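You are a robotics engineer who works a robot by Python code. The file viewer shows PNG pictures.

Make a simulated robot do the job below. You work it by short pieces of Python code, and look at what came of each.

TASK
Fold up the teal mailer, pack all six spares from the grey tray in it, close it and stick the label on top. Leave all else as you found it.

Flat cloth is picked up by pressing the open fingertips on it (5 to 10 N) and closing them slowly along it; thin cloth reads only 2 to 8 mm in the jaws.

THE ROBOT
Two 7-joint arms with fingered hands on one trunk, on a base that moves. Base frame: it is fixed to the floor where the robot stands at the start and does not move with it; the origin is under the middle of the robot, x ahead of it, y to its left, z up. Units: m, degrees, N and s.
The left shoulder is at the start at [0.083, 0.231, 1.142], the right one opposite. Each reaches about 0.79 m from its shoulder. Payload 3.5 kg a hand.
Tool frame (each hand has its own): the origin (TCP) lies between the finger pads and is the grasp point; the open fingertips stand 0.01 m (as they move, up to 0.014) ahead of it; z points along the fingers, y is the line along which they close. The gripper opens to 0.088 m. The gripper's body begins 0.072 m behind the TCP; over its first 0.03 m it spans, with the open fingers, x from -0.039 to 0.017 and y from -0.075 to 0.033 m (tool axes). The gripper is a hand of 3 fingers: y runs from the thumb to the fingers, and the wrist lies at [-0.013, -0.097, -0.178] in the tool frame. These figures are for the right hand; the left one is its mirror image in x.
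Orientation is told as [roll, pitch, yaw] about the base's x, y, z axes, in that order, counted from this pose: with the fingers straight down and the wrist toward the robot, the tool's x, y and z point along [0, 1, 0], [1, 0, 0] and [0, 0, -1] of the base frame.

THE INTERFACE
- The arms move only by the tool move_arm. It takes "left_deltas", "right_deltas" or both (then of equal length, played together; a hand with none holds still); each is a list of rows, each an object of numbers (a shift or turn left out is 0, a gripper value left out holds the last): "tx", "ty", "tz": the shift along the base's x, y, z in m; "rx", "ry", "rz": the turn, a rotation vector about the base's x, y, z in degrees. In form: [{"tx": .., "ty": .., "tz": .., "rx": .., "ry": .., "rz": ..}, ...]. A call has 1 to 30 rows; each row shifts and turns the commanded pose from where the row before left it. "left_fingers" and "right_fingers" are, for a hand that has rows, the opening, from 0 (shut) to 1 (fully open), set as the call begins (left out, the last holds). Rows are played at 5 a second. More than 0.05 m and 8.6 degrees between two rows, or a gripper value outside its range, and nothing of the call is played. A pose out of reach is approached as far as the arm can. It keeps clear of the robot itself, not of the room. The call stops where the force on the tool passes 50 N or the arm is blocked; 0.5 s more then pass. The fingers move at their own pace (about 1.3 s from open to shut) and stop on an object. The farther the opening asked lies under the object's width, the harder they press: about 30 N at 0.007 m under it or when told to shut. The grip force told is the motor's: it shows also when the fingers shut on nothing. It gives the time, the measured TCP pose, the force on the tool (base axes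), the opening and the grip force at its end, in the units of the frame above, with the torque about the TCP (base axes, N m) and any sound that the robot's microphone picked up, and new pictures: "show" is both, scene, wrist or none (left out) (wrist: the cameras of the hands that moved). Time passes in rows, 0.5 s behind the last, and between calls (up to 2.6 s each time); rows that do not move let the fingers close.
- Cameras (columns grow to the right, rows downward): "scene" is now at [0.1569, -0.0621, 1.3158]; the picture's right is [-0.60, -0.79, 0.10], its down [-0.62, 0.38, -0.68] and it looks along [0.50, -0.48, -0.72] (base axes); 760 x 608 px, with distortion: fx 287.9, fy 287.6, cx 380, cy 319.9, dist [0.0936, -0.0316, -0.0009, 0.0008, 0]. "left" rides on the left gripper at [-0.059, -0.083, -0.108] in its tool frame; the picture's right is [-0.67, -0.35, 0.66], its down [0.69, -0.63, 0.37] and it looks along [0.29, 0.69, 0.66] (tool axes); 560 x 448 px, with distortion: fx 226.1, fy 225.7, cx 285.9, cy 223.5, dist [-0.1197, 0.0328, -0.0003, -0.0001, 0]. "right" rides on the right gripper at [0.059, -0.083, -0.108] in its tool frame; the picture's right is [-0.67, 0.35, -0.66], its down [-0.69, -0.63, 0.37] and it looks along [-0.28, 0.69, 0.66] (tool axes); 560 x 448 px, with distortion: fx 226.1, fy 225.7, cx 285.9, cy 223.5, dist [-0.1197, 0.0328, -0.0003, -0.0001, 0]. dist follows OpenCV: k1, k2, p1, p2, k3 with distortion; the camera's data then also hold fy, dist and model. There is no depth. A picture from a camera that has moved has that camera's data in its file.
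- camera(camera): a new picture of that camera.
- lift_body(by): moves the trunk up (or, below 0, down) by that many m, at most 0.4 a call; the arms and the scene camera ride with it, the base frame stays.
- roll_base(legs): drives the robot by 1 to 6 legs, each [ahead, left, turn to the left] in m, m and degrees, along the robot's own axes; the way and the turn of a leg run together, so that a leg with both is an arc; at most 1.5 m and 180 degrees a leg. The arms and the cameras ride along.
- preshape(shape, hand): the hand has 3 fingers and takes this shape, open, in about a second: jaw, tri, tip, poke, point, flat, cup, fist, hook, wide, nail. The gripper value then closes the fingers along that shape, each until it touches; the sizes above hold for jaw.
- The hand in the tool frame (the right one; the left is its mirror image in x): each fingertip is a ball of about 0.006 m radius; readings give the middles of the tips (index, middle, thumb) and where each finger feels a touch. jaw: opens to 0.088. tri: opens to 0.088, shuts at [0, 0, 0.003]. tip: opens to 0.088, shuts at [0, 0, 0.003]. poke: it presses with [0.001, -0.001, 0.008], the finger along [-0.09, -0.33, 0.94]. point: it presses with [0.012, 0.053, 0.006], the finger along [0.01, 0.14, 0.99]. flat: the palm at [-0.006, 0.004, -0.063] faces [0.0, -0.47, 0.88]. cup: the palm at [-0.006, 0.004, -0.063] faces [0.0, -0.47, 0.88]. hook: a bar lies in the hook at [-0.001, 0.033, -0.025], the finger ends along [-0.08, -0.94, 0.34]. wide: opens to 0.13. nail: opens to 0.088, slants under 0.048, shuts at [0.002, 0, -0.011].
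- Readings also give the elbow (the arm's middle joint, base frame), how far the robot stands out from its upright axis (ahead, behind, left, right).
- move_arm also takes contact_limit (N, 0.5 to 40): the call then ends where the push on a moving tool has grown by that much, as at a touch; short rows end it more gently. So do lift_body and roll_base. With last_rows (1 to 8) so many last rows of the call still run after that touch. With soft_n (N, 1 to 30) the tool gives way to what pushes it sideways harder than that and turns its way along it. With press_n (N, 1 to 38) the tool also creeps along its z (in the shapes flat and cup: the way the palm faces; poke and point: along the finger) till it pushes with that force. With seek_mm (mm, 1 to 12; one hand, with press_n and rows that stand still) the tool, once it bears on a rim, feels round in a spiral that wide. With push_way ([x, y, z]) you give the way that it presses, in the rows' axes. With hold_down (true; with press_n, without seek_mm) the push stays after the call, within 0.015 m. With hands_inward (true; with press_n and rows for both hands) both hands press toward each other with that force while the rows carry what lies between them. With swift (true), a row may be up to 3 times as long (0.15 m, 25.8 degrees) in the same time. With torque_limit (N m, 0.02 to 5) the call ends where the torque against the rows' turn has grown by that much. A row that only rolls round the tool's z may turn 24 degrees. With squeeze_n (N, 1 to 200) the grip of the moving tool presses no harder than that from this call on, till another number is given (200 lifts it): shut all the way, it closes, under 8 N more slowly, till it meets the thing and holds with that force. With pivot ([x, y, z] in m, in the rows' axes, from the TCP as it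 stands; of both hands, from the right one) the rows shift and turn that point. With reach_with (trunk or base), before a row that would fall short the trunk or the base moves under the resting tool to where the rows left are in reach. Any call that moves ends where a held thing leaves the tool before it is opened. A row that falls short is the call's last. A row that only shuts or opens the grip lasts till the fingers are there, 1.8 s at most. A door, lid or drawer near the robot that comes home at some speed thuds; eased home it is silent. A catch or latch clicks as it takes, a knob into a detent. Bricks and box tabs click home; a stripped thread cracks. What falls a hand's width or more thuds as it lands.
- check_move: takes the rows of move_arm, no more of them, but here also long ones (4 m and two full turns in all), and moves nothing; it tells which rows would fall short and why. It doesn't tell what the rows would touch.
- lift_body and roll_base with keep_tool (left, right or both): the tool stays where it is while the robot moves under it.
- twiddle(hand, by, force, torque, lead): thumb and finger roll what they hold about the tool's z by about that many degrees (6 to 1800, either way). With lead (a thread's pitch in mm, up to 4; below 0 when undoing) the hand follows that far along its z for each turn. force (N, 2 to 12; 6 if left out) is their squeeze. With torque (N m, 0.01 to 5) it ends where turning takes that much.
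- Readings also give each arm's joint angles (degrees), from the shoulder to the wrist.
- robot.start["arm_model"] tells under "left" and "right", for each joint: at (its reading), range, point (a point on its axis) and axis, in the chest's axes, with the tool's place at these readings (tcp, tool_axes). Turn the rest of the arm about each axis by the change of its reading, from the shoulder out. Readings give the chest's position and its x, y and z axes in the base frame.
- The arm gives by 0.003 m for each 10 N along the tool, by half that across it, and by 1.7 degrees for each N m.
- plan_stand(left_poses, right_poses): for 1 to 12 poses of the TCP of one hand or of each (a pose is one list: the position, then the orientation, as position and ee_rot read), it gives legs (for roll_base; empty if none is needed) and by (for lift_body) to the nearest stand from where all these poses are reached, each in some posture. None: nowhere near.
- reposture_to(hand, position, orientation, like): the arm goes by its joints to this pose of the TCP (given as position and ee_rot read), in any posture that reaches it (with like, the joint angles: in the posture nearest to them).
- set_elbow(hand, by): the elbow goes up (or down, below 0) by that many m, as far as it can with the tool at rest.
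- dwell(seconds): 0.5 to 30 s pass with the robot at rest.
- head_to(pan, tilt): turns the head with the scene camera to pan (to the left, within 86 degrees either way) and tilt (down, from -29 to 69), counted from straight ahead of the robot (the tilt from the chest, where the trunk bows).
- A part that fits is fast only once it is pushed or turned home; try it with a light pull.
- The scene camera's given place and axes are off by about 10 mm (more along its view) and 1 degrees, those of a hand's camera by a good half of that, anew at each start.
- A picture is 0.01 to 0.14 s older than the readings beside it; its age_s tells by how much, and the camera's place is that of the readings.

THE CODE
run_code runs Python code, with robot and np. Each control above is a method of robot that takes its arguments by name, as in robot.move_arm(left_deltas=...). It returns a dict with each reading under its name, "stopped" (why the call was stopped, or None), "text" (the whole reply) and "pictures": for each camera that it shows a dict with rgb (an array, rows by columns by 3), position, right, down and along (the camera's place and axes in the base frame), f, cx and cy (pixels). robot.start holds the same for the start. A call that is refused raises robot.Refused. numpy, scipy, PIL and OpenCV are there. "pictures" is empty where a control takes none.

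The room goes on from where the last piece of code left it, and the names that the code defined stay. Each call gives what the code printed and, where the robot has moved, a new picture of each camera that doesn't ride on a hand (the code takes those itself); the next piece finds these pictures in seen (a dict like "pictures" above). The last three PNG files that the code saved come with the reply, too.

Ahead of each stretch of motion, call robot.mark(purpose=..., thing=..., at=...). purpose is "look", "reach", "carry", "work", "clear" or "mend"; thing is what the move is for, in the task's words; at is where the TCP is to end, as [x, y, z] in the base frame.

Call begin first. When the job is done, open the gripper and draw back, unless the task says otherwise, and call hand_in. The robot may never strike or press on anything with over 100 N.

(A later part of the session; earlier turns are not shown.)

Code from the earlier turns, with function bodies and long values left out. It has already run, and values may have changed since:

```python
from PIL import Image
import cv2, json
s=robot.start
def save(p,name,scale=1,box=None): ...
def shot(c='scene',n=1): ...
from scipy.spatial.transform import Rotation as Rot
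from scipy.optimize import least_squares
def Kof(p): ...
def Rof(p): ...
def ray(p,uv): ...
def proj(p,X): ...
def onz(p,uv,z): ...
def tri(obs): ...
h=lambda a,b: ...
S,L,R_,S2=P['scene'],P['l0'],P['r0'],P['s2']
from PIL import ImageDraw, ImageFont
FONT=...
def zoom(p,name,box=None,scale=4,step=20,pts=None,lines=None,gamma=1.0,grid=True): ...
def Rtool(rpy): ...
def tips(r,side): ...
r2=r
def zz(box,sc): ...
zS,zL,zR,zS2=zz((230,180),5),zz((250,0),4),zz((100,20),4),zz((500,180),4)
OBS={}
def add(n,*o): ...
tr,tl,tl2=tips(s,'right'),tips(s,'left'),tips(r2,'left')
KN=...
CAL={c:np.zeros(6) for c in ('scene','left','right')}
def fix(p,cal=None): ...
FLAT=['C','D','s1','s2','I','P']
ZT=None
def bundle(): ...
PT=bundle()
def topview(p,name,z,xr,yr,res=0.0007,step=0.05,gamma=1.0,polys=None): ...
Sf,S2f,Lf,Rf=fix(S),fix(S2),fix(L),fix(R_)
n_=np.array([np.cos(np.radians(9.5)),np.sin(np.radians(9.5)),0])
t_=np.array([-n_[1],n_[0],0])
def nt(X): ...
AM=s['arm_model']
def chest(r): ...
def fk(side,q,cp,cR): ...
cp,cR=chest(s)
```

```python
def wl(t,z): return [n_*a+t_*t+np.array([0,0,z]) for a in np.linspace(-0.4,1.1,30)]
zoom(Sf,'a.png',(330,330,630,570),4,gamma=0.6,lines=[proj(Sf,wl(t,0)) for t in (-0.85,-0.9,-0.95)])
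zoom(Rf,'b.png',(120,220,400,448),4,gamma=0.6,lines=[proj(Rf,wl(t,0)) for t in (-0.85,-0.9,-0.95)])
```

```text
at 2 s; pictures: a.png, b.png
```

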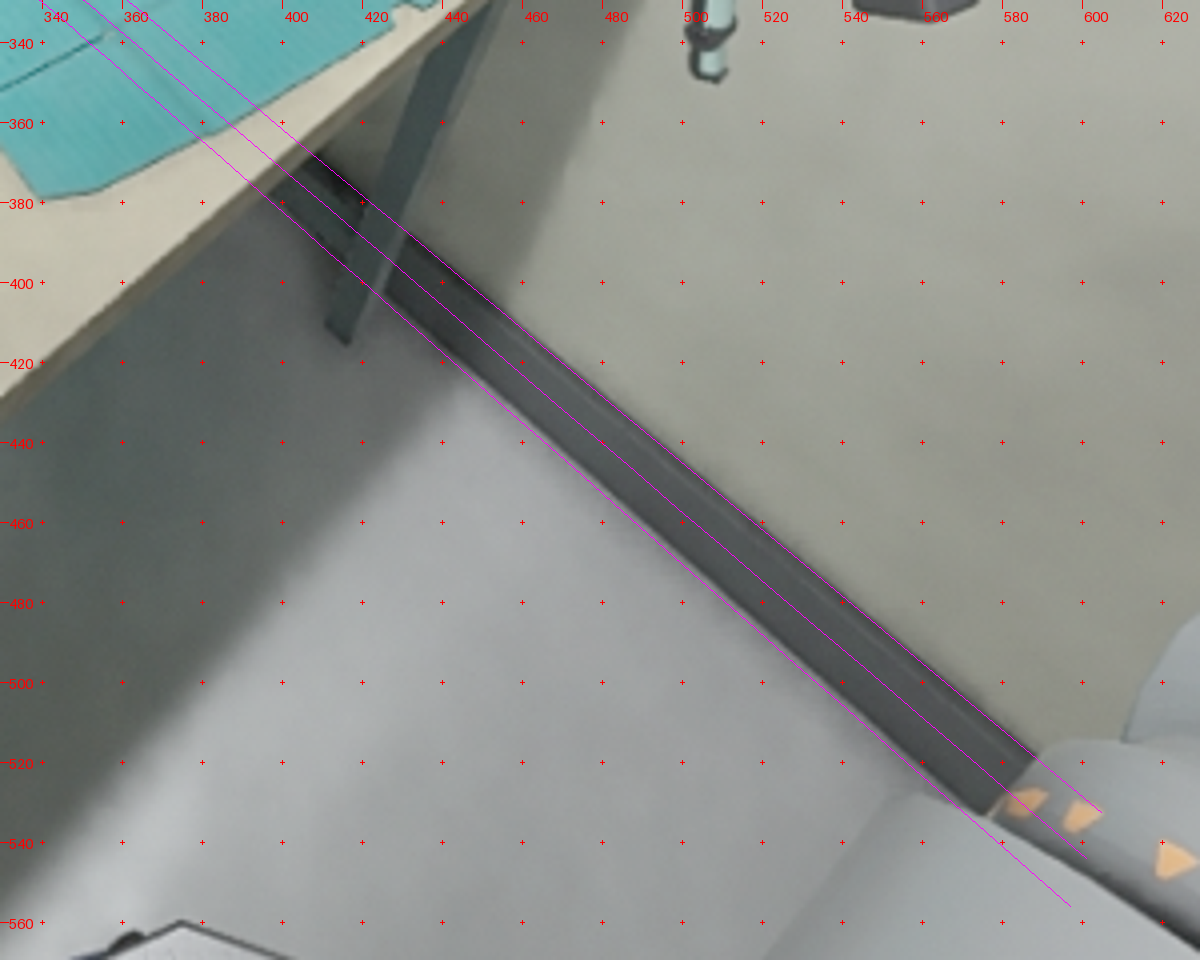

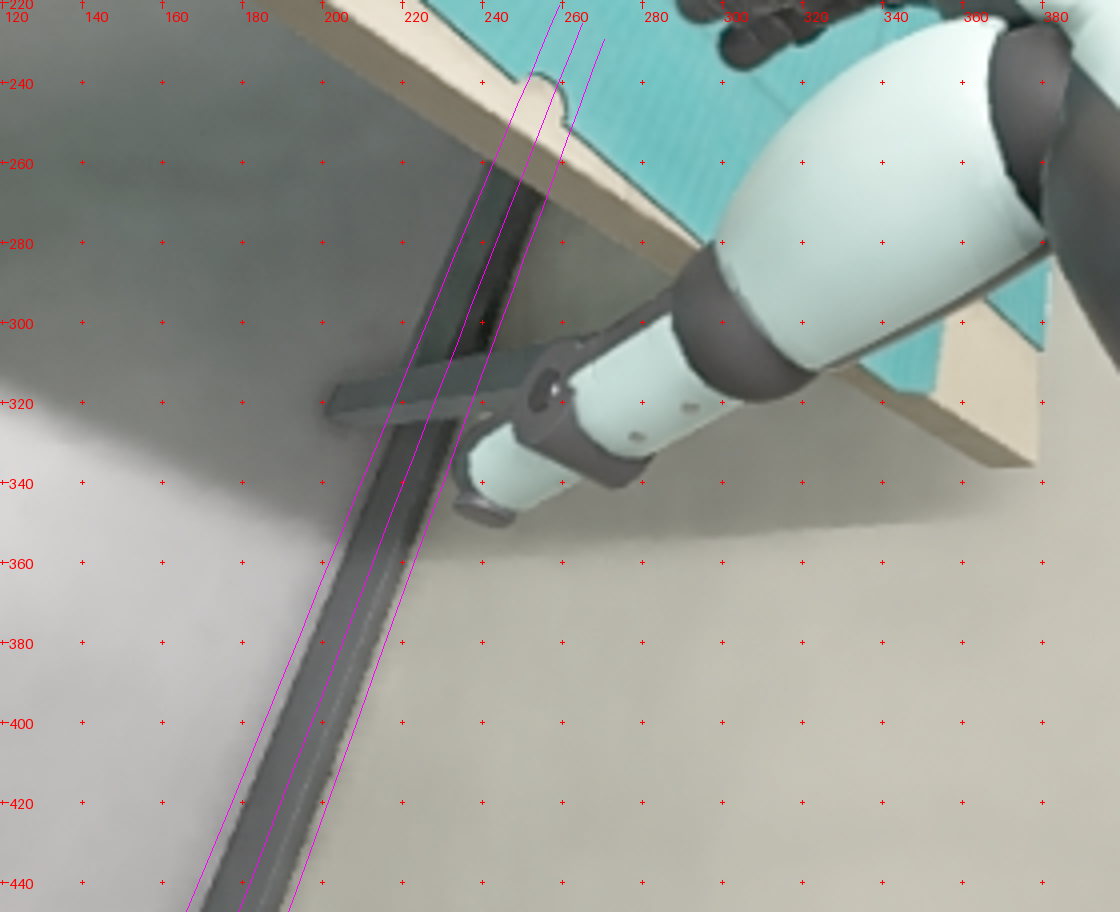

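```python
def rodr(a,th):
    K=np.array([[0,-a[2],a[1]],[a[2],0,-a[0]],[-a[1],a[0],0]]); return np.eye(3)+np.sin(th)*K+(1-np.cos(th))*K@K
MP={sd:(np.array(AM[sd]['point']),np.array(AM[sd]['axis'])/np.linalg.norm(AM[sd]['axis'],axis=1)[:,None],np.array(AM[sd]['at']),np.array(AM[sd]['tcp']),Rot.from_matrix(np.array(AM[sd]['tool_axes']).T).as_matrix(),np.array(AM[sd]['range'])) for sd in AM}
def fkj(side,q,C):
    cp,cR=C; Pn,Ax,at,tc,TR,_=MP[side]; R=cR.copy(); t=cp.copy(); pts=np.zeros((7,3)); ax=np.zeros((7,3))
    for i in range(7):
        pts[i]=R@Pn[i]+t; ax[i]=R@Ax[i]
        Ri=rodr(Ax[i],np.radians(q[i]-at[i])); t=R@(Pn[i]-Ri@Pn[i])+t; R=R@Ri
    p=R@tc+t
    J=np.vstack([np.cross(ax,p-pts).T,ax.T])
    return p,R@TR,pts,J
def logR(R):
    return cv2.Rodrigues(R)[0].ravel()
def ik(side,p,R,q0,C,it=40,null=None):
    q=np.array(q0,float); rg=MP[side][5]
    for k in range(it):
        pp,RR,pts,J=fkj(side,q,C); e=np.r_[p-pp,0.25*logR(R@RR.T)]
        if np.linalg.norm(e)<2e-4 and null is None: break
        J=J*np.array([1,1,1,.25,.25,.25])[:,None]
        dq=J.T@np.linalg.solve(J@J.T+2e-4*np.eye(6),e)
        lim=((q>=rg[:,1]-2.01)&(dq>0))|((q<=rg[:,0]+2.01)&(dq<0))
        if lim.any():
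            J=J*(~lim); dq=J.T@np.linalg.solve(J@J.T+2e-4*np.eye(6),e)
        m=np.abs(dq).max()
        if m>0.4: dq*=0.4/m
        q=np.clip(q+np.degrees(dq),rg[:,0]+2,rg[:,1]-2)
    pp,RR,pts,J=fkj(side,q,C)
    return q,np.linalg.norm(np.r_[p-pp,0.25*logR(R@RR.T)])
def Rz(d): return rodr(np.array([0,0,1.]),np.radians(d))
def Rx(d): return rodr(np.array([1.,0,0]),np.radians(d))
def Ry(d): return rodr(np.array([0,1.,0]),np.radians(d))
R0=np.array([[0,1,0],[1,0,0],[0,0,-1.]]).T
def standC(x,y,hd,dz=0): return (np.array([x,y,dz])+Rz(hd)@np.array([0.024,-0.002,1.1212]),Rz(hd)@chest(s)[1])
CARD=np.array([[0.4852,-0.066,0.85],[0.3326,0.2888,0.85],[0.4609,0.347,1.095],[0.6135,-0.0078,1.095]])
def dcard(X):
    o=CARD[0]; a=CARD[1]-o; b=CARD[3]-o; d=X-o
    G=np.linalg.solve([[a@a,a@b],[a@b,b@b]],np.stack([d@a,d@b])); G=np.clip(G,0,1)
    return np.linalg.norm(d-np.outer(G[0],a)-np.outer(G[1],b),axis=1)
def spheres(side,q,C):
    p,R,pts,J=fkj(side,q,C); sx=1 if side=='right' else -1; out=[]
    for a in np.linspace(0,1,5): out.append([*(pts[1]*(1-a)+pts[3]*a),0.068])
    for a in np.linspace(0.2,1,5): out.append([*(pts[3]*(1-a)+pts[5]*a),0.06-0.012*a])
    out.append([*pts[6],0.048])
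    for l,rad in (([-0.013*sx,-0.055,-0.122],0.045),([0.059*sx,-0.09,-0.116],0.026),([0,0.0,-0.08],0.028),([0,-0.03,-0.06],0.02)): out.append([*(p+R@np.array(l)),rad])
    return np.array(out)
WALLT=-0.868
def clear(side,q,C):
    s_=spheres(side,q,C); X=s_[:,:3]; rad=s_[:,3]
    tab=np.hypot(np.maximum(0.323-X@n_,0),np.maximum(X[:,2]-0.849,0))-rad
    return dict(wall=(X@t_-WALLT-rad).min(),card=(dcard(X)-rad).min(),table=tab.min(),back=(1.03-X@n_-rad).min())
rng=np.random.default_rng(0)
def allsol(side,p,R,C,n=25):
    rg=MP[side][5]; out=[]
    for k in range(n):
        q,e=ik(side,p,R,rng.uniform(rg[:,0],rg[:,1]),C,60)
        if e<1e-3: out.append(q)
    return out
def margin(side,q): rg=MP[side][5]; return min((q-rg[:,0]).min(),(rg[:,1]-q).min())
C=standC(0.08,-0.28,-5,0.1)
for side,p,yaw in (('right',[0.43,-0.47,0.86],2),('right',[0.5,-0.6,0.9],45),('left',[0.6,-0.38,0.86],-35),('left',[0.5,-0.13,0.86],-45)):
    print(side,p,yaw)
    sol=allsol(side,np.array(p),Rz(yaw)@R0,C,30)
    for q in sorted(sol,key=lambda q:fkj(side,q,C)[2][3][2]):
        print('  ',q.round(0),fkj(side,q,C)[2][3].round(2),{k:round(float(v),2) for k,v in clear(side,q,C).items()})
```

```text
right [0.43, -0.47, 0.86] 2
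   [  -2.    9.  -18.  134.   28. -102.   44.] [ 0.08 -0.56  0.92] {'wall': 0.24, 'card': 0.37, 'table': 0.05, 'back': 0.66}
   [  -1.   12.  -20.  134.   29. -102.   49.] [ 0.09 -0.58  0.92] {'wall': 0.22, 'card': 0.37, 'table': 0.05, 'back': 0.66}
   [ -6.  -8. -11. 134. 141.  99. 144.] [ 0.07 -0.47  0.92] {'wall': 0.26, 'card': 0.37, 'table': 0.05, 'back': 0.66}
   [ -7. -11. -10. 134.  22. -99.  22.] [ 0.07 -0.46  0.92] {'wall': 0.26, 'card': 0.37, 'table': 0.05, 'back': 0.66}
   [ -8. -21.  -6. 134.  18. -96.  10.] [ 0.07 -0.41  0.94] {'wall': 0.26, 'card': 0.37, 'table': 0.05, 'back': 0.66}
   [  24.   50.  -49.  136.  158.   99. -147.] [ 0.2  -0.74  1.01] {'wall': 0.04, 'card': 0.37, 'table': 0.05, 'back': 0.66}
   [ 106.   41. -141.  135.   32.  -80.  169.] [ 0.42 -0.63  1.27] {'wall': 0.11, 'card': 0.37, 'table': 0.05, 'back': 0.65}
right [0.5, -0.6, 0.9] 45
   [ 24.   6.  28. 113. 162. 140.  72.] [ 0.22 -0.57  0.93] {'wall': 0.08, 'card': 0.5, 'table': 0.09, 'back': 0.61}
   [ 24.   5.  28. 113. 162. 141.  72.] [ 0.22 -0.56  0.93] {'wall': 0.08, 'card': 0.5, 'table': 0.09, 'back': 0.61}
   [  33.   -8.   42.  113.   90. -160.    1.] [ 0.26 -0.5   0.94] {'wall': 0.08, 'card': 0.43, 'table': 0.09, 'back': 0.61}
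   [ 33.  -8.  43. 113. 128. 161.  38.] [ 0.26 -0.5   0.94] {'wall': 0.08, 'card': 0.43, 'table': 0.09, 'back': 0.61}
   [  34.   -9.   44.  113.   90. -162.    1.] [ 0.26 -0.49  0.95] {'wall': 0.08, 'card': 0.42, 'table': 0.09, 'back': 0.61}
   [  16.   29.   10.  112.   91. -110.   -0.] [ 0.18 -0.68  0.96] {'wall': 0.08, 'card': 0.52, 'table': 0.09, 'back': 0.61}
   [  15.   39.    3.  112. -148.   98.  120.] [ 0.17 -0.72  0.99] {'wall': 0.07, 'card': 0.52, 'table': 0.09, 'back': 0.61}
   [ 83. -21. 108. 114.  90. 143.  -1.] [ 0.39 -0.4   1.1 ] {'wall': 0.08, 'card': 0.35, 'table': 0.09, 'back': 0.61}
   [ 84. -21. 108. 114.  90. 143.  -1.] [ 0.39 -0.4   1.1 ] {'wall': 0.08, 'card': 0.35, 'table': 0.09, 'back': 0.61}
   [  46.   84.  -60.  114. -104.   35.  158.] [ 0.22 -0.81  1.2 ] {'wall': -0.04, 'card': 0.52, 'table': 0.09, 'back': 0.61}
   [  96.   84. -123.  114.  102.   -9.  -14.] [ 0.27 -0.79  1.28] {'wall': -0.02, 'card': 0.52, 'table': 0.09, 'back': 0.61}
   [  99.   83. -127.  114.  -78.    7.  159.] [ 0.28 -0.78  1.29] {'wall': -0.02, 'card': 0.52, 'table': 0.09, 'back': 0.61}
   [ 102.   81. -132.  113.  -66.    4.  149.] [ 0.29 -0.78  1.3 ] {'wall': -0.02, 'card': 0.52, 'table': 0.09, 'back': 0.61}
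   [ 107.   79. -139.  113. -162.   -2. -110.] [ 0.3  -0.77  1.31] {'wall': -0.01, 'card': 0.52, 'table': 0.09, 'back': 0.61}
   [ 107.   79. -140.  113.   29.    2.   57.] [ 0.3  -0.77  1.31] {'wall': -0.01, 'card': 0.52, 'table': 0.09, 'back': 0.61}
   [ 109.   78. -141.  113.   53.    3.   34.] [ 0.3  -0.77  1.31] {'wall': -0.01, 'card': 0.52, 'table': 0.09, 'back': 0.61}
   [ 111.   76. -145.  113. -106.   -5. -162.] [ 0.31 -0.76  1.32] {'wall': -0.0, 'card': 0.52, 'table': 0.09, 'back': 0.61}
   [ 111.   76. -145.  113. -106.   -5. -162.] [ 0.31 -0.76  1.32] {'wall': -0.0, 'card': 0.52, 'table': 0.09, 'back': 0.61}
left [0.6, -0.38, 0.86] -35
   [ 40.  -6. -24.  83.  29. -88.  33.] [ 0.32 -0.13  0.97] {'wall': 0.37, 'card': 0.14, 'table': 0.05, 'back': 0.47}
   [ 35. -20.  -9.  83. 146.  87. 147.] [ 0.28 -0.18  0.97] {'wall': 0.37, 'card': 0.19, 'table': 0.05, 'back': 0.47}
   [ 35. -20.  -8.  83.  16. -87.  17.] [ 0.28 -0.18  0.97] {'wall': 0.37, 'card': 0.19, 'table': 0.05, 'back': 0.47}
   [ 35. -20.  -8.  83. 146.  87. 146.] [ 0.28 -0.18  0.97] {'wall': 0.37, 'card': 0.19, 'table': 0.05, 'back': 0.47}
   [ 35. -21.  -8.  83.  16. -86.  16.] [ 0.28 -0.19  0.97] {'wall': 0.37, 'card': 0.19, 'table': 0.05, 'back': 0.47}
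   [ 35. -21.  -7.  83. 145.  86. 145.] [ 0.28 -0.19  0.97] {'wall': 0.37, 'card': 0.19, 'table': 0.05, 'back': 0.47}
   [ 48.   8. -41.  84.  41. -84.  50.] [ 0.37 -0.08  0.99] {'wall': 0.37, 'card': 0.09, 'table': 0.05, 'back': 0.47}
   [  74.   24.  -78.   85. -162.   65. -139.] [ 0.46 -0.04  1.1 ] {'wall': 0.37, 'card': 0.07, 'table': 0.05, 'back': 0.47}
   [  85.   25.  -94.   85. -154.   56. -123.] [ 0.48 -0.06  1.16] {'wall': 0.37, 'card': 0.09, 'table': 0.05, 'back': 0.47}
   [  96.   23. -108.   85. -149.   46. -107.] [ 0.48 -0.08  1.2 ] {'wall': 0.37, 'card': 0.12, 'table': 0.05, 'back': 0.47}
   [ 101.   21. -116.   85.   54.  -41.  103.] [ 0.48 -0.1   1.23] {'wall': 0.37, 'card': 0.14, 'table': 0.05, 'back': 0.47}
   [ 118.    7. -140.   84. -154.   23.  -54.] [ 0.45 -0.18  1.28] {'wall': 0.37, 'card': 0.22, 'table': 0.05, 'back': 0.47}
   [ 118.    6. -142.   84.   36.  -22.  141.] [ 0.45 -0.19  1.28] {'wall': 0.37, 'card': 0.22, 'table': 0.05, 'back': 0.47}
   [ 120.    4. -145.   84. -160.   21.  -41.] [ 0.45 -0.2   1.29] {'wall': 0.37, 'card': 0.23, 'table': 0.05, 'back': 0.47}
   [ 120.    4. -145.   84.   31.  -21.  150.] [ 0.45 -0.2   1.29] {'wall': 0.37, 'card': 0.23, 'table': 0.05, 'back': 0.47}
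left [0.5, -0.13, 0.86] -45
   [   8.    5.    3.  124.   63. -110.    4.] [ 0.18 -0.02  0.91] {'wall': 0.63, 'card': 0.04, 'table': 0.05, 'back': 0.53}
   [  12.  -17.   18.  124.   56. -123.  -11.] [ 0.19 -0.13  0.93] {'wall': 0.63, 'card': 0.04, 'table': 0.05, 'back': 0.53}
   [  12.  -18.   19.  124.   56. -123.  -12.] [ 0.19 -0.14  0.93] {'wall': 0.63, 'card': 0.04, 'table': 0.05, 'back': 0.53}
   [ 12. -19.  19. 124. 150. 123.  82.] [ 0.19 -0.14  0.93] {'wall': 0.63, 'card': 0.04, 'table': 0.05, 'back': 0.53}
   [  13.  -21.   21.  124.   55. -124.  -14.] [ 0.19 -0.15  0.93] {'wall': 0.62, 'card': 0.04, 'table': 0.05, 'back': 0.53}
   [  14.   44.  -22.  124. -162.   79.  161.] [0.24 0.14 0.99] {'wall': 0.63, 'card': 0.04, 'table': 0.05, 'back': 0.53}
   [  14.   44.  -22.  124. -161.   78.  162.] [0.24 0.15 0.99] {'wall': 0.63, 'card': 0.04, 'table': 0.05, 'back': 0.53}
   [ 18.  52. -30. 124.  61. -71.  31.] [0.26 0.17 1.02] {'wall': 0.63, 'card': 0.04, 'table': 0.05, 'back': 0.53}
   [ 48.  72. -70. 126.  46. -47.  56.] [0.34 0.19 1.14] {'wall': 0.63, 'card': 0.04, 'table': 0.05, 'back': 0.53}
   [  58.   74.  -83.  126. -162.   43. -138.] [0.36 0.19 1.17] {'wall': 0.63, 'card': 0.04, 'table': 0.05, 'back': 0.53}
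   [  87.   70. -119.  125.   17.  -35.   96.] [0.41 0.15 1.24] {'wall': 0.63, 'card': 0.04, 'table': 0.05, 'back': 0.53}
   [ 101.   62. -137.  125.  161.   35.  -76.] [0.44 0.11 1.28] {'wall': 0.63, 'card': 0.04, 'table': 0.05, 'back': 0.51}
   [ 104.   60. -140.  125.  158.   36.  -71.] [0.44 0.1  1.28] {'wall': 0.63, 'card': 0.04, 'table': 0.05, 'back': 0.51}
at 2 s; pictures: none, as the robot has not moved
```

```python
LOG=[]
def brief(r,sides=('left','right')):
    global ST; ST=r; LOG.append({k:v for k,v in r.items() if k!='pictures'})
    print('t',r['clock'],'stopped:',r['stopped'])
    for sd in sides:
        print(' ',sd,r[sd+'_position'],r[sd+'_ee_rot'],'F',r[sd+'_force'],'T',r[sd+'_wrist_torque'],'gap',r[sd+'_finger_gap'],r[sd+'_grasp_force'],r[sd+'_shape'])
        print('    q',r[sd+'_joint angles'],'elb',r[sd+'_elbow'],{k:round(float(v),3) for k,v in clear(sd,r[sd+'_joint angles'],chest(r)).items()})
    known=('clock','left_position','left_ee_rot','left_force:','left_wrist_torque:','left_finger_gap','left_grasp_force','left_shape','left_fingertips','left_joint','left_elbow','right_position','right_ee_rot','right_force:','right_wrist_torque:','right_finger_gap','right_grasp_force','right_shape','right_fingertips','right_joint','right_elbow','trunk travel','robot x','stands out','chest','head pan')
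    for ln in r['text'].split('\n'):
        if not ln.startswith(known): print('  >>',ln)
def shot(c='scene',n=2):
    ps=[robot.camera(camera=c)['pictures'][c] for i in range(n)]
    p=dict(ps[-1]); p['rgb']=np.mean([q['rgb'].astype(float) for q in ps],0).round().astype(np.uint8); p['cam']=c
    return p
robot.mark(purpose="reach", thing="teal mailer", at=[0.3145,-0.4216,1.139])
r=robot.lift_body(by=0.16); brief(r)
print(r['chest position'],r['chest axes'],r['stands out'],r['trunk travel left (down, up)'])
S3=shot('scene',3); L3=shot('left',3); R3=shot('right',3); r3=r
zoom(S3,'a.png',None,2,step=50); zoom(L3,'b.png',None,2,step=50)
```

```text
t 4.3 stopped: None
  left [0.4694, -0.0379, 1.3136] [-0.1, 0.2, 0.0] F [0.2, 0.1, -0.2] T [0.01, -0.03, 0.0] gap 0.0876 0.1 jaw
    q [124.0, 36.2, -85.4, 89.5, 118.2, -95.8, 109.8] elb [0.2814, 0.2497, 1.4879] {'wall': 0.685, 'card': 0.305, 'table': 0.46, 'back': 0.548}
  right [0.3134, -0.423, 1.1383] [-0.1, -0.1, 0.0] F [0.9, -0.8, 0.3] T [-0.02, 0.0, 0.02] gap 0.0876 0.1 jaw
    q [-46.0, 84.4, 50.1, 132.9, 95.6, -70.8, 50.9] elb [-0.0528, -0.535, 1.3015] {'wall': 0.28, 'card': 0.486, 'table': 0.348, 'back': 0.764}
[-0.0205, -0.0024, 1.2839] [[0.9996, 0.0001, -0.027], [0.0, 1.0, 0.0018], [0.027, -0.0018, 0.9996]] [0.533, 0.23, 0.312, 0.602] [-0.36, 0.095]
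at 4 s; pictures: scene, a.png, b.png
```

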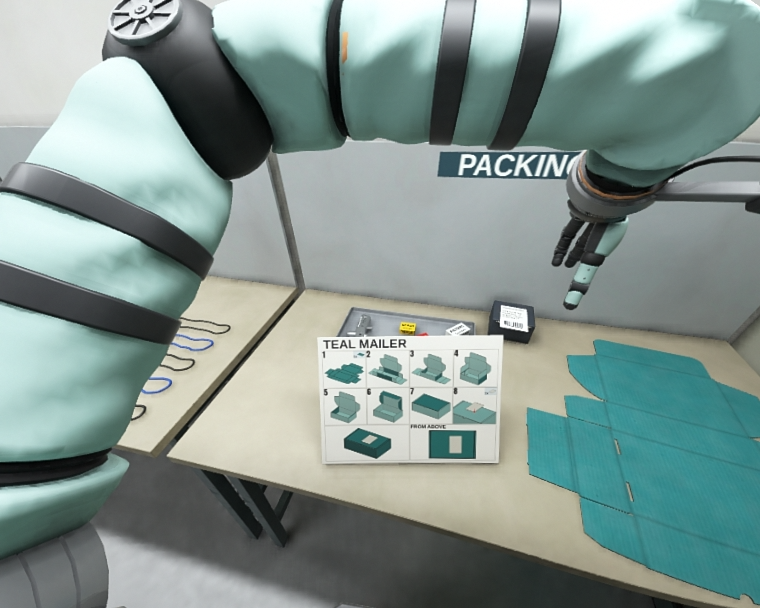

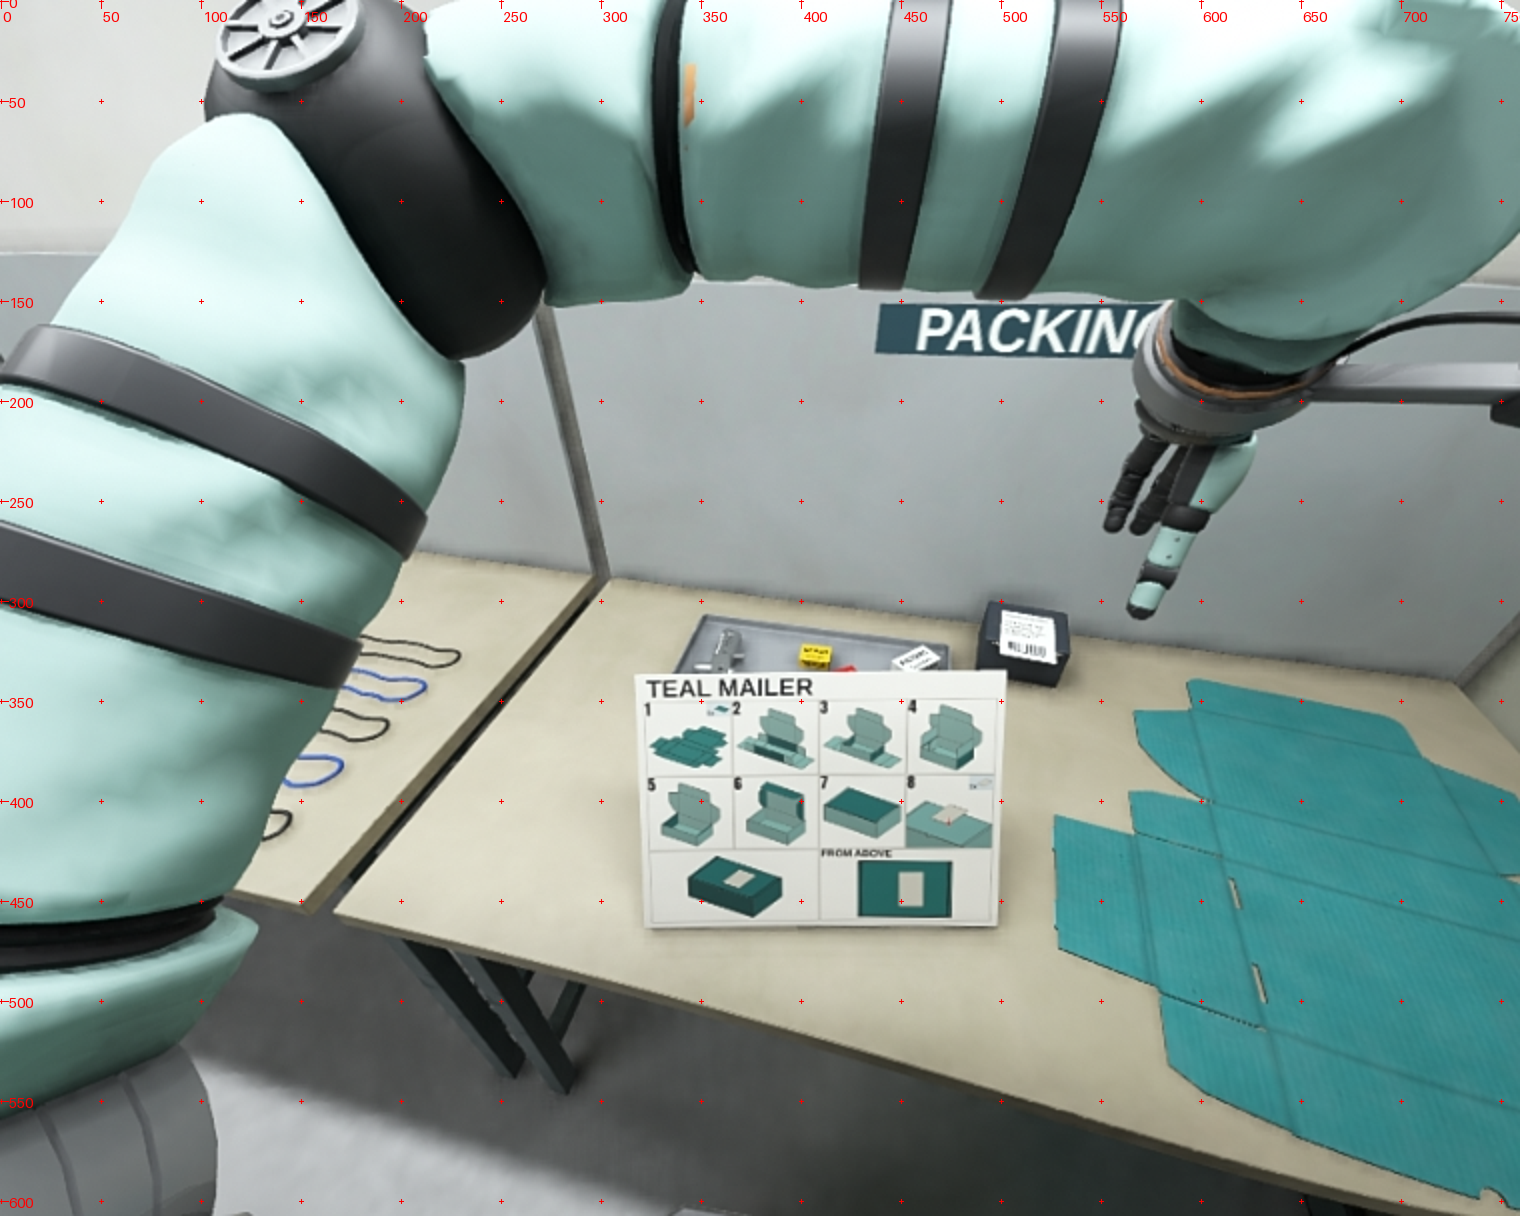

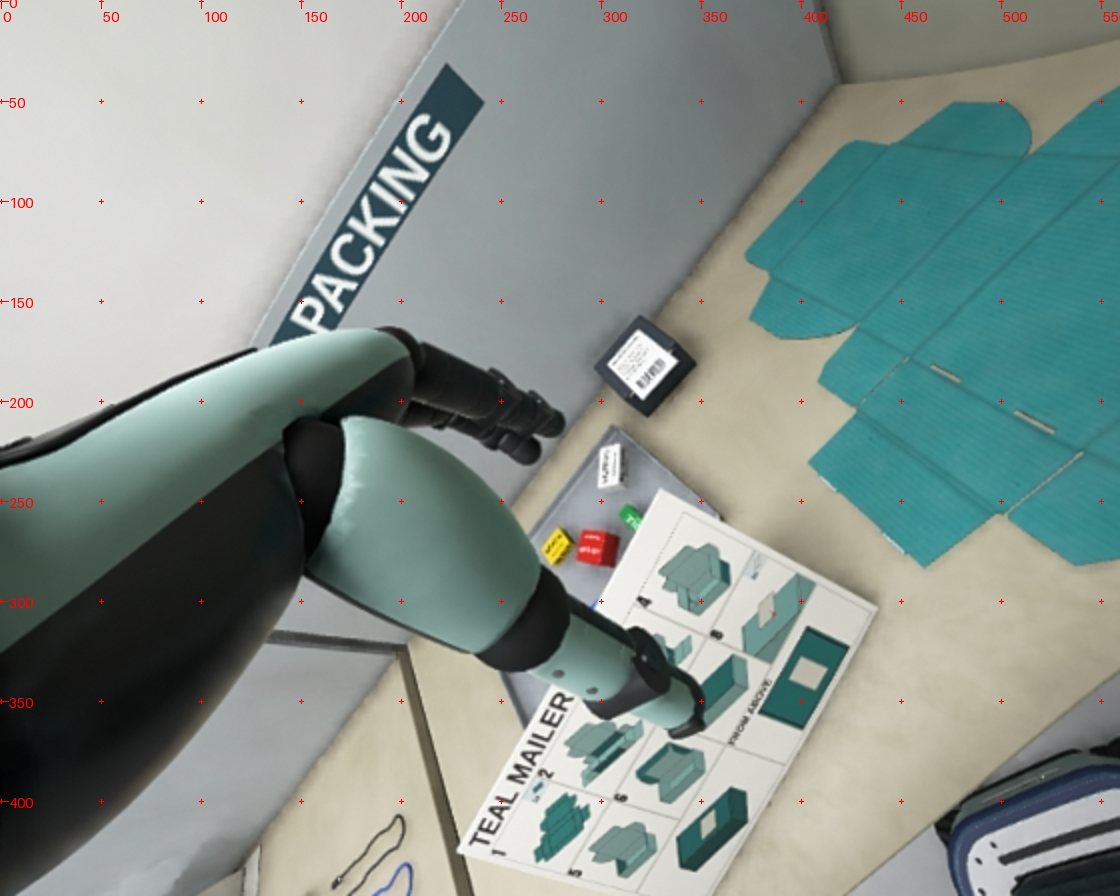

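```python
def patch(p,X,half=0.025,res=0.0005):
    g=np.arange(-half,half+1e-9,res); Y,Xx=np.meshgrid(X[1]+g,X[0]+g)
    uv=proj(p,np.stack([Xx.ravel(),Y.ravel(),np.full(Xx.size,X[2])],1))
    H,W=p['rgb'].shape[:2]
    if not np.isfinite(uv).all() or uv.min()<0 or uv[:,0].max()>W-1 or uv[:,1].max()>H-1: return None
    uv=uv.astype(np.float32).reshape(Xx.shape+(2,))
    return cv2.remap(p['rgb'][...,0].astype(np.float32),uv[...,0],uv[...,1],cv2.INTER_CUBIC)
def autoadd(p,names,thr=0.9,srch=0.02):
    pf=fix(p)
    for n in names:
        best=None
        big=patch(pf,PT[n],0.02+srch)
        if big is None: continue
        for q,uv in OBS[n][:4]:
            qf=fix(q); Xq=onz(qf,uv,PT[n][2]); t=patch(qf,Xq,0.02)
            if t is None: continue
            m=cv2.matchTemplate(big,t,cv2.TM_CCOEFF_NORMED); _,mx,_,loc=cv2.minMaxLoc(m)
            if best is None or mx>best[0]: best=(mx,PT[n]+np.array([loc[1]*0.0005-srch,loc[0]*0.0005-srch,0]))
        if best and best[0]>thr:
            add(n,(p,tuple(proj(pf,best[1])[0]))); print(n,round(best[0],2),((best[1]-PT[n])*1000).round(1),end='; ')
    print()
NM=['A','B','E','F','G','H','s1','s2','I','J','K1','K2','M','O','P']
for p in (S3,L3,R3): autoadd(p,NM)
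PT=bundle()
zoom(S3,'a.png',(320,285,560,360),6); zoom(L3,'b.png',(235,140,375,370),5); zoom(R3,'c.png',None,2,step=50)
```

```text
A 1.0 [0.5 0.  0. ]; B 1.0 [-0.5  1.   0. ]; E 0.99 [ 0.5 -1.   0. ]; F 1.0 [-0.5  1.   0. ]; G 1.0 [0.5 0.5 0. ]; H 1.0 [-1.   0.5  0. ]; s1 0.97 [1.5 0.5 0. ]; s2 0.98 [-1.5  0.5  0. ]; I 0.97 [-1.   2.5  0. ]; J 1.0 [0.5 2.  0. ]; O 1.0 [ 0. -1.  0.]; 
A 1.0 [0. 1. 0.]; B 1.0 [-2.   0.5  0. ]; F 1.0 [-2.5  1.5  0. ]; G 1.0 [-4.5  1.   0. ]; H 1.0 [-3.5  0.5  0. ]; s1 0.97 [2. 0. 0.]; I 0.98 [0. 1. 0.]; J 1.0 [-4.5  1.5  0. ]; O 1.0 [ 2.5 -1.   0. ]; P 0.97 [-4.5 -3.   0. ]; 
A 1.0 [-2.  -2.5  0. ]; B 1.0 [-3. -2.  0.]; E 1.0 [-0.5 -2.5  0. ]; F 1.0 [-7.  -1.5  0. ]; G 1.0 [-7.5 -2.   0. ]; H 1.0 [-6.5 -1.5  0. ]; s1 0.97 [-2.  -2.5  0. ]; s2 0.97 [-2.5 -1.5  0. ]; I 0.97 [-6.  -0.5  0. ]; J 1.0 [-5.  -1.5  0. ]; K1 0.99 [-1. -2.  0.]; K2 0.98 [-1. -3.  0.]; O 1.0 [-5.5 -4.   0. ]; 
A [ 0.4857 -0.1233  0.8534] [0.3 0.1 0.2 0.1 0.2 0.6 0.4]
B [ 0.6552 -0.1161  0.8545] [0.3 0.2 0.8 0.2 0.3 0.3 0. ]
C [ 0.4839 -0.2947  0.8549] [1.4 0.4 0.1]
D [ 0.6698 -0.2873  0.8553] [0.4 0.9 0.1 0.3]
E [ 0.4186 -0.2132  0.8526] [0.3 0.4 0.6 0.7 0.5]
F [ 0.7301 -0.1996  0.8539] [0.2 0.5 0.3 0.1 0.2 0.5 0.8]
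G [ 0.8929 -0.2143  0.8553] [0.3 0.4 0.4 0.4 0.5 0.3]
H [ 0.8266 -0.217   0.8545] [0.5 0.3 0.4 0.9 0.1 0.3 0.3]
s1 [ 0.6257 -0.2942  0.8551] [0.2 0.2 0.4 0.4 0.4 0.7 0.3]
s2 [ 0.5277 -0.298   0.8553] [0.4 0.1 0.2 0.4 0.7 0.3]
I [ 0.7516 -0.2906  0.8554] [0.2 0.2 0.3 0.6 0.6 0.3 0.7]
J [ 0.9284 -0.2877  0.8547] [0.2 0.3 0.8 0.3 0.7 0.5 0.2]
K1 [ 0.4079 -0.4264  0.8554] [0.1 0.2 0.3]
K2 [ 0.4086 -0.4489  0.8559] [0.2 0.5 0.6]
M [ 0.5067 -0.7407  0.8586] [0.7 0.5]
N [ 1.1108 -0.6231  0.8669] [0.2 0.2]
O [ 0.9225 -0.5424  0.8621] [0.1 0.2 1.  0.7 0.5 0.4]
P [ 0.7636 -0.5561  0.8549] [2.2 0.7 0.2 3.1]
d1 [ 0.6242 -0.1857  0.856 ] [0.3 0.2 0.1 0. ]
d2 [ 0.4944 -0.2406  0.8552] [0.4 0.2 0.2 0.2]
card_br [ 0.4798 -0.0628  0.8567] [1.4 0.3 0.7]
lab_r [ 0.8721 -0.0931  0.9243] [0.2 0.2]
lab_tr [ 0.9876 -0.0858  0.9245] [0.2 0.1]
kn scene [0.2 1.2]
kn scene [-1.6 -0.3]
kn scene [-0.4  3.5]
kn scene [1.  0.2]
kn scene [-0.6  0.3]
kn scene [-0.9 -1.4]
kn left [-0.2  0.1]
kn left [ 0.5 -0.6]
kn left [-1.8 -6.8]
kn right [ 0.3 -0.6]
kn right [0.4 0.3]
kn right [ 1.3 -4.4]
scene [-4.8881 -7.75    6.9975] [-0.5737  1.0148  0.7064]
left [-2.6657  3.6694 15.2996] [ 0.1839 -0.1122 -0.1678]
right [ 1.6717 -0.7654 -7.7764] [-0.8113 -0.1421 -0.155 ]
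z 0.8551516966258502 0.0017143192227453013
at 4 s; pictures: a.png, b.png, c.png
```

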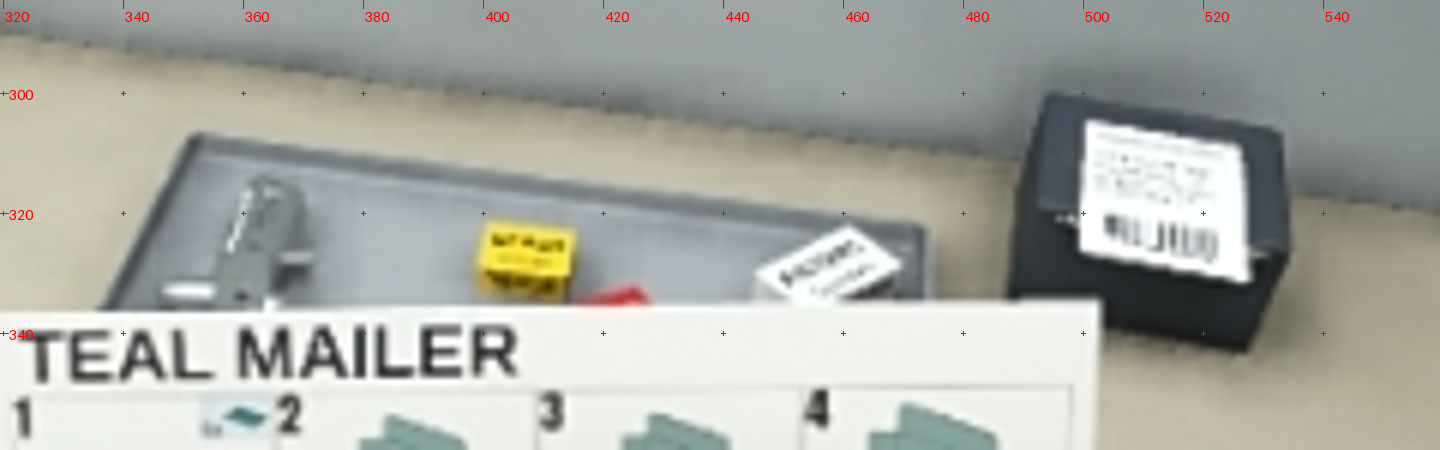

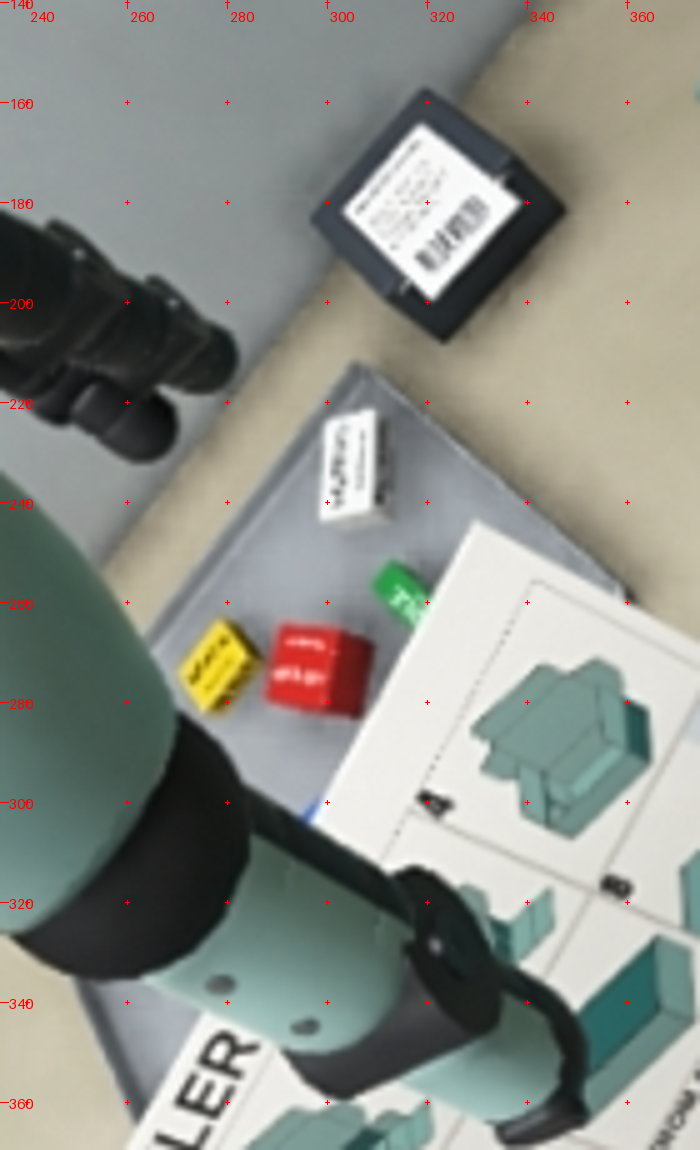

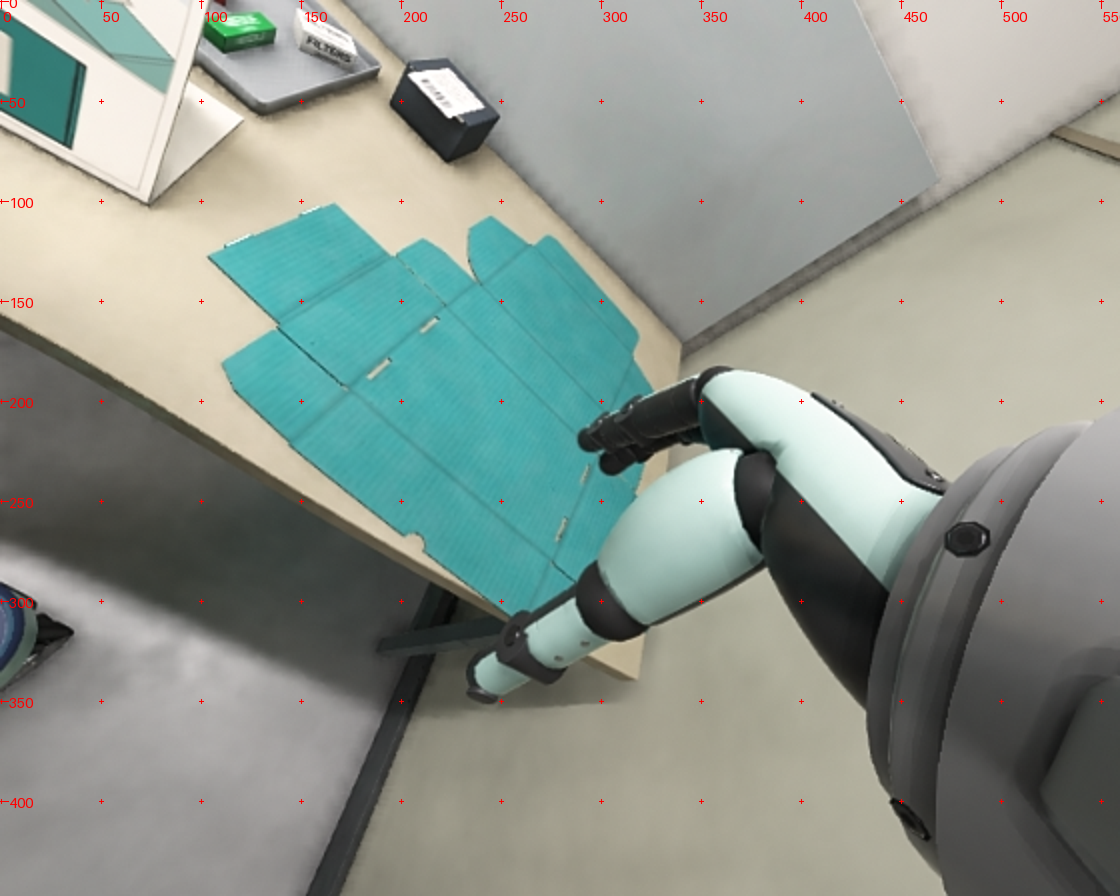

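```python
from scipy.spatial.transform import Slerp
def pose(r,sd): return np.array(r[sd+'_position']),Rtool(r[sd+'_ee_rot'])
def orth(M): u,_,vt=np.linalg.svd(M); return u@vt
def chest(r): return np.array(r['chest position']),orth(np.array(r['chest axes']).T)
for sd in ('left','right'):
    q=np.array(r2[sd+'_joint angles']); C0,C1=chest(r2),chest(r3)
    p0,Ra,_,_=fkj(sd,q,C0); p1,Rb,_,_=fkj(sd,r3[sd+'_joint angles'],C1)
    print('model err',p0-pose(r2,sd)[0],p1-pose(r3,sd)[0])
    for a in np.linspace(0,1,21):
        Cc=(C0[0]*(1-a)+C1[0]*a,orth(C0[1]*(1-a)+C1[1]*a))
        q,e=ik(sd,p0*(1-a)+p1*a,orth(Ra*(1-a)+Rb*a),q,Cc)
    print(sd,'minnorm',q.round(1),'actual',r3[sd+'_joint angles'])
    J=fkj(sd,q,C1)[3]; print(' null',np.linalg.svd(J)[2][-1].round(2))
o=robot.check_move(right_deltas=[{'tx':0.2,'tz':-0.1}]); print({k:v for k,v in o.items()})
o=robot.plan_stand(left_poses=[[0.6,-0.38,0.86,0,0,-35]],right_poses=[[0.43,-0.47,0.86,0,0,2]]); print(o)
```

```text
model err [-0.0022  0.0011  0.0021] [-0.0029  0.0005  0.0001]
left minnorm [ 110.9   32.9  -66.9   89.3  114.6 -115.5  117.4] actual [124.0, 36.2, -85.4, 89.5, 118.2, -95.8, 109.8]
 null [-0.39 -0.17  0.57 -0.01 -0.08 -0.65  0.24]
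model err [-0.0029  0.0008  0.0021] [-0.0017  0.0025  0.0009]
right minnorm [-57.8  88.   57.6 132.4  94.  -63.4  50.2] actual [-46.0, 84.4, 50.1, 132.9, 95.6, -70.8, 50.9]
 null [-0.73  0.18  0.5  -0.03 -0.1   0.41 -0.04]
{'stopped': None, 'text': 'every row is in reach\nright fingertips at the last pose, as now bent (base frame): [[0.561, -0.416, 1.039], [0.562, -0.43, 1.038], [0.462, -0.421, 1.04]]', 'every row is in reach': '', 'right fingertips at the last pose, as now bent (base frame)': [[0.561, -0.416, 1.039], [0.562, -0.43, 1.038], [0.462, -0.421, 1.04]], 'pictures': {}}
{'stopped': None, 'text': 'legs: [[0.075, -0.15, 0.0], [0.0, 0.0, -15.0]]\nby: -0.2', 'legs': [[0.075, -0.15, 0.0], [0.0, 0.0, -15.0]], 'by': -0.2, 'pictures': {}}
at 4 s; pictures: scene
```

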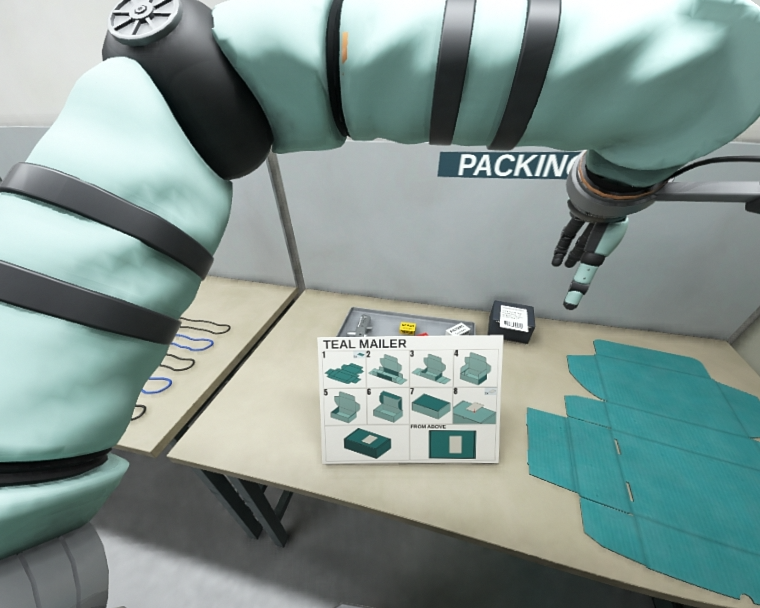

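```python
def selfmotion(sd,q,C,step=3,n=40):
    p,R,_,_=fkj(sd,q,C); out=[np.array(q,float)]
    for sg in (1,-1):
        qq=np.array(q,float); prev=None; lst=[]
        for k in range(n):
            nv=np.linalg.svd(fkj(sd,qq,C)[3])[2][-1]
            if prev is None: nv=nv*sg*np.sign(nv[2])
            elif nv@prev<0: nv=-nv
            prev=nv; qq,e=ik(sd,p,R,qq+step*nv,C,10)
            if e>1e-3 or margin(sd,qq)<2.1: break
            lst.append(qq)
        out=out+lst if sg==1 else lst[::-1]+out
    return out
for sd in ('left','right'):
    C=chest(r3); rg=MP[sd][5]; mid=rg.mean(1); hf=(rg[:,1]-rg[:,0])/2
    print(sd,r3[sd+'_joint angles'])
    for q in selfmotion(sd,r3[sd+'_joint angles'],C,8,12):
        x=(q-mid)/hf; J=fkj(sd,q,C)[3]
        print(q.round(0),fkj(sd,q,C)[2][3].round(2),'q2 %.2f q4 %.2f q8 %.3f man %.4f smin %.3f'%((x**2).sum(),(x**4).sum(),(x**8).sum(),np.sqrt(np.linalg.det(J@J.T)),np.linalg.svd(J)[1][-1]))
```

```text
left [124.0, 36.2, -85.4, 89.5, 118.2, -95.8, 109.8]
[ 159.   22. -137.   89.  152.  -49.   75.] [0.16 0.15 1.58] q2 3.11 q4 2.28 q8 1.591 man 0.0441 smin 0.134
[ 157.   24. -134.   89.  148.  -51.   79.] [0.17 0.16 1.58] q2 2.99 q4 2.07 q8 1.303 man 0.0437 smin 0.133
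[ 155.   26. -130.   89.  144.  -54.   82.] [0.18 0.17 1.58] q2 2.88 q4 1.88 q8 1.059 man 0.0435 smin 0.133
[ 152.   28. -126.   89.  140.  -57.   86.] [0.19 0.18 1.57] q2 2.77 q4 1.70 q8 0.853 man 0.0434 smin 0.133
[ 150.   30. -122.   89.  136.  -61.   90.] [0.2  0.19 1.57] q2 2.67 q4 1.54 q8 0.682 man 0.0436 smin 0.134
[ 147.   31. -118.   89.  133.  -65.   93.] [0.21 0.2  1.56] q2 2.58 q4 1.39 q8 0.542 man 0.0440 smin 0.136
[ 144.   33. -114.   89.  130.  -69.   96.] [0.22 0.21 1.55] q2 2.49 q4 1.26 q8 0.429 man 0.0445 smin 0.138
[ 141.   34. -109.   89.  127.  -73.   98.] [0.23 0.22 1.54] q2 2.41 q4 1.15 q8 0.340 man 0.0451 smin 0.140
[ 138.   35. -105.   89.  125.  -77.  101.] [0.24 0.23 1.53] q2 2.33 q4 1.05 q8 0.272 man 0.0456 smin 0.142
[ 134.   36. -100.   89.  123.  -82.  103.] [0.25 0.24 1.52] q2 2.27 q4 0.97 q8 0.221 man 0.0460 smin 0.144
[131.  36. -95.  90. 121. -86. 106.] [0.26 0.24 1.51] q2 2.21 q4 0.90 q8 0.185 man 0.0463 smin 0.146
[127.  36. -90.  90. 120. -91. 108.] [0.27 0.25 1.5 ] q2 2.16 q4 0.85 q8 0.161 man 0.0463 smin 0.147
[124.  36. -85.  90. 118. -96. 110.] [0.28 0.25 1.49] q2 2.12 q4 0.82 q8 0.146 man 0.0461 smin 0.148
[ 121.   36.  -81.   89.  117. -101.  112.] [0.29 0.25 1.47] q2 2.10 q4 0.80 q8 0.141 man 0.0456 smin 0.148
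[ 117.   35.  -76.   89.  116. -106.  114.] [0.3  0.25 1.46] q2 2.08 q4 0.79 q8 0.143 man 0.0448 smin 0.148
[ 114.   34.  -71.   89.  115. -111.  116.] [0.31 0.25 1.44] q2 2.07 q4 0.80 q8 0.153 man 0.0437 smin 0.147
[ 111.   33.  -67.   89.  115. -116.  118.] [0.31 0.25 1.43] q2 2.08 q4 0.83 q8 0.172 man 0.0423 smin 0.144
[ 108.   31.  -62.   89.  114. -121.  120.] [0.32 0.25 1.41] q2 2.10 q4 0.87 q8 0.202 man 0.0407 smin 0.141
[ 105.   30.  -58.   89.  114. -127.  122.] [0.32 0.24 1.4 ] q2 2.13 q4 0.92 q8 0.245 man 0.0387 smin 0.136
[ 102.   28.  -54.   89.  114. -132.  124.] [0.33 0.24 1.38] q2 2.17 q4 1.00 q8 0.305 man 0.0366 smin 0.130
[ 100.   26.  -50.   89.  114. -138.  126.] [0.33 0.23 1.37] q2 2.23 q4 1.09 q8 0.387 man 0.0343 smin 0.122
[  97.   23.  -46.   89.  114. -144.  128.] [0.34 0.23 1.36] q2 2.31 q4 1.21 q8 0.501 man 0.0319 smin 0.114
[  95.   21.  -42.   89.  115. -149.  131.] [0.34 0.22 1.34] q2 2.40 q4 1.35 q8 0.654 man 0.0296 smin 0.107
[  94.   19.  -39.   89.  117. -155.  134.] [0.34 0.21 1.33] q2 2.51 q4 1.52 q8 0.860 man 0.0277 smin 0.100
[  92.   17.  -37.   88.  119. -161.  138.] [0.34 0.21 1.32] q2 2.64 q4 1.72 q8 1.129 man 0.0264 smin 0.095
right [-46.0, 84.4, 50.1, 132.9, 95.6, -70.8, 50.9]
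[   1.   47.   39.  135.  113. -137.   66.] [ 0.04 -0.47  1.09] q2 2.38 q4 1.37 q8 0.648 man 0.0190 smin 0.137
[  -2.   50.   38.  135.  110. -131.   63.] [ 0.03 -0.48  1.1 ] q2 2.29 q4 1.27 q8 0.561 man 0.0191 smin 0.142
[  -4.   53.   38.  135.  108. -125.   61.] [ 0.02 -0.49  1.12] q2 2.21 q4 1.19 q8 0.495 man 0.0190 smin 0.148
[  -7.   57.   37.  135.  106. -119.   60.] [ 0.01 -0.5   1.13] q2 2.15 q4 1.11 q8 0.446 man 0.0189 smin 0.154
[ -10.   60.   37.  135.  105. -113.   58.] [-0.01 -0.51  1.15] q2 2.10 q4 1.06 q8 0.411 man 0.0186 smin 0.150
[ -14.   63.   38.  135.  103. -107.   57.] [-0.02 -0.52  1.17] q2 2.06 q4 1.01 q8 0.385 man 0.0181 smin 0.143
[ -18.   67.   38.  134.  102. -101.   55.] [-0.02 -0.52  1.19] q2 2.03 q4 0.99 q8 0.368 man 0.0175 smin 0.137
[-21.  70.  39. 134. 101. -95.  54.] [-0.03 -0.53  1.2 ] q2 2.02 q4 0.97 q8 0.357 man 0.0169 smin 0.132
[-26.  74.  40. 134.  99. -90.  53.] [-0.04 -0.53  1.22] q2 2.03 q4 0.97 q8 0.355 man 0.0163 smin 0.127
[-30.  77.  42. 134.  98. -85.  53.] [-0.04 -0.54  1.24] q2 2.05 q4 0.99 q8 0.362 man 0.0157 smin 0.124
[-35.  80.  44. 133.  97. -80.  52.] [-0.05 -0.54  1.26] q2 2.08 q4 1.02 q8 0.383 man 0.0153 smin 0.122
[-41.  82.  47. 133.  96. -75.  51.] [-0.05 -0.54  1.28] q2 2.14 q4 1.08 q8 0.425 man 0.0150 smin 0.122
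[-46.  84.  50. 133.  96. -71.  51.] [-0.05 -0.54  1.3 ] q2 2.20 q4 1.16 q8 0.498 man 0.0148 smin 0.122
[-52.  86.  54. 133.  95. -67.  51.] [-0.05 -0.54  1.31] q2 2.28 q4 1.27 q8 0.617 man 0.0148 smin 0.123
[-57.  88.  57. 132.  94. -63.  50.] [-0.05 -0.53  1.33] q2 2.37 q4 1.40 q8 0.803 man 0.0149 smin 0.124
[-63.  89.  61. 132.  93. -60.  50.] [-0.05 -0.53  1.34] q2 2.47 q4 1.57 q8 1.083 man 0.0149 smin 0.124
at 4 s; pictures: none, as the robot has not moved
```

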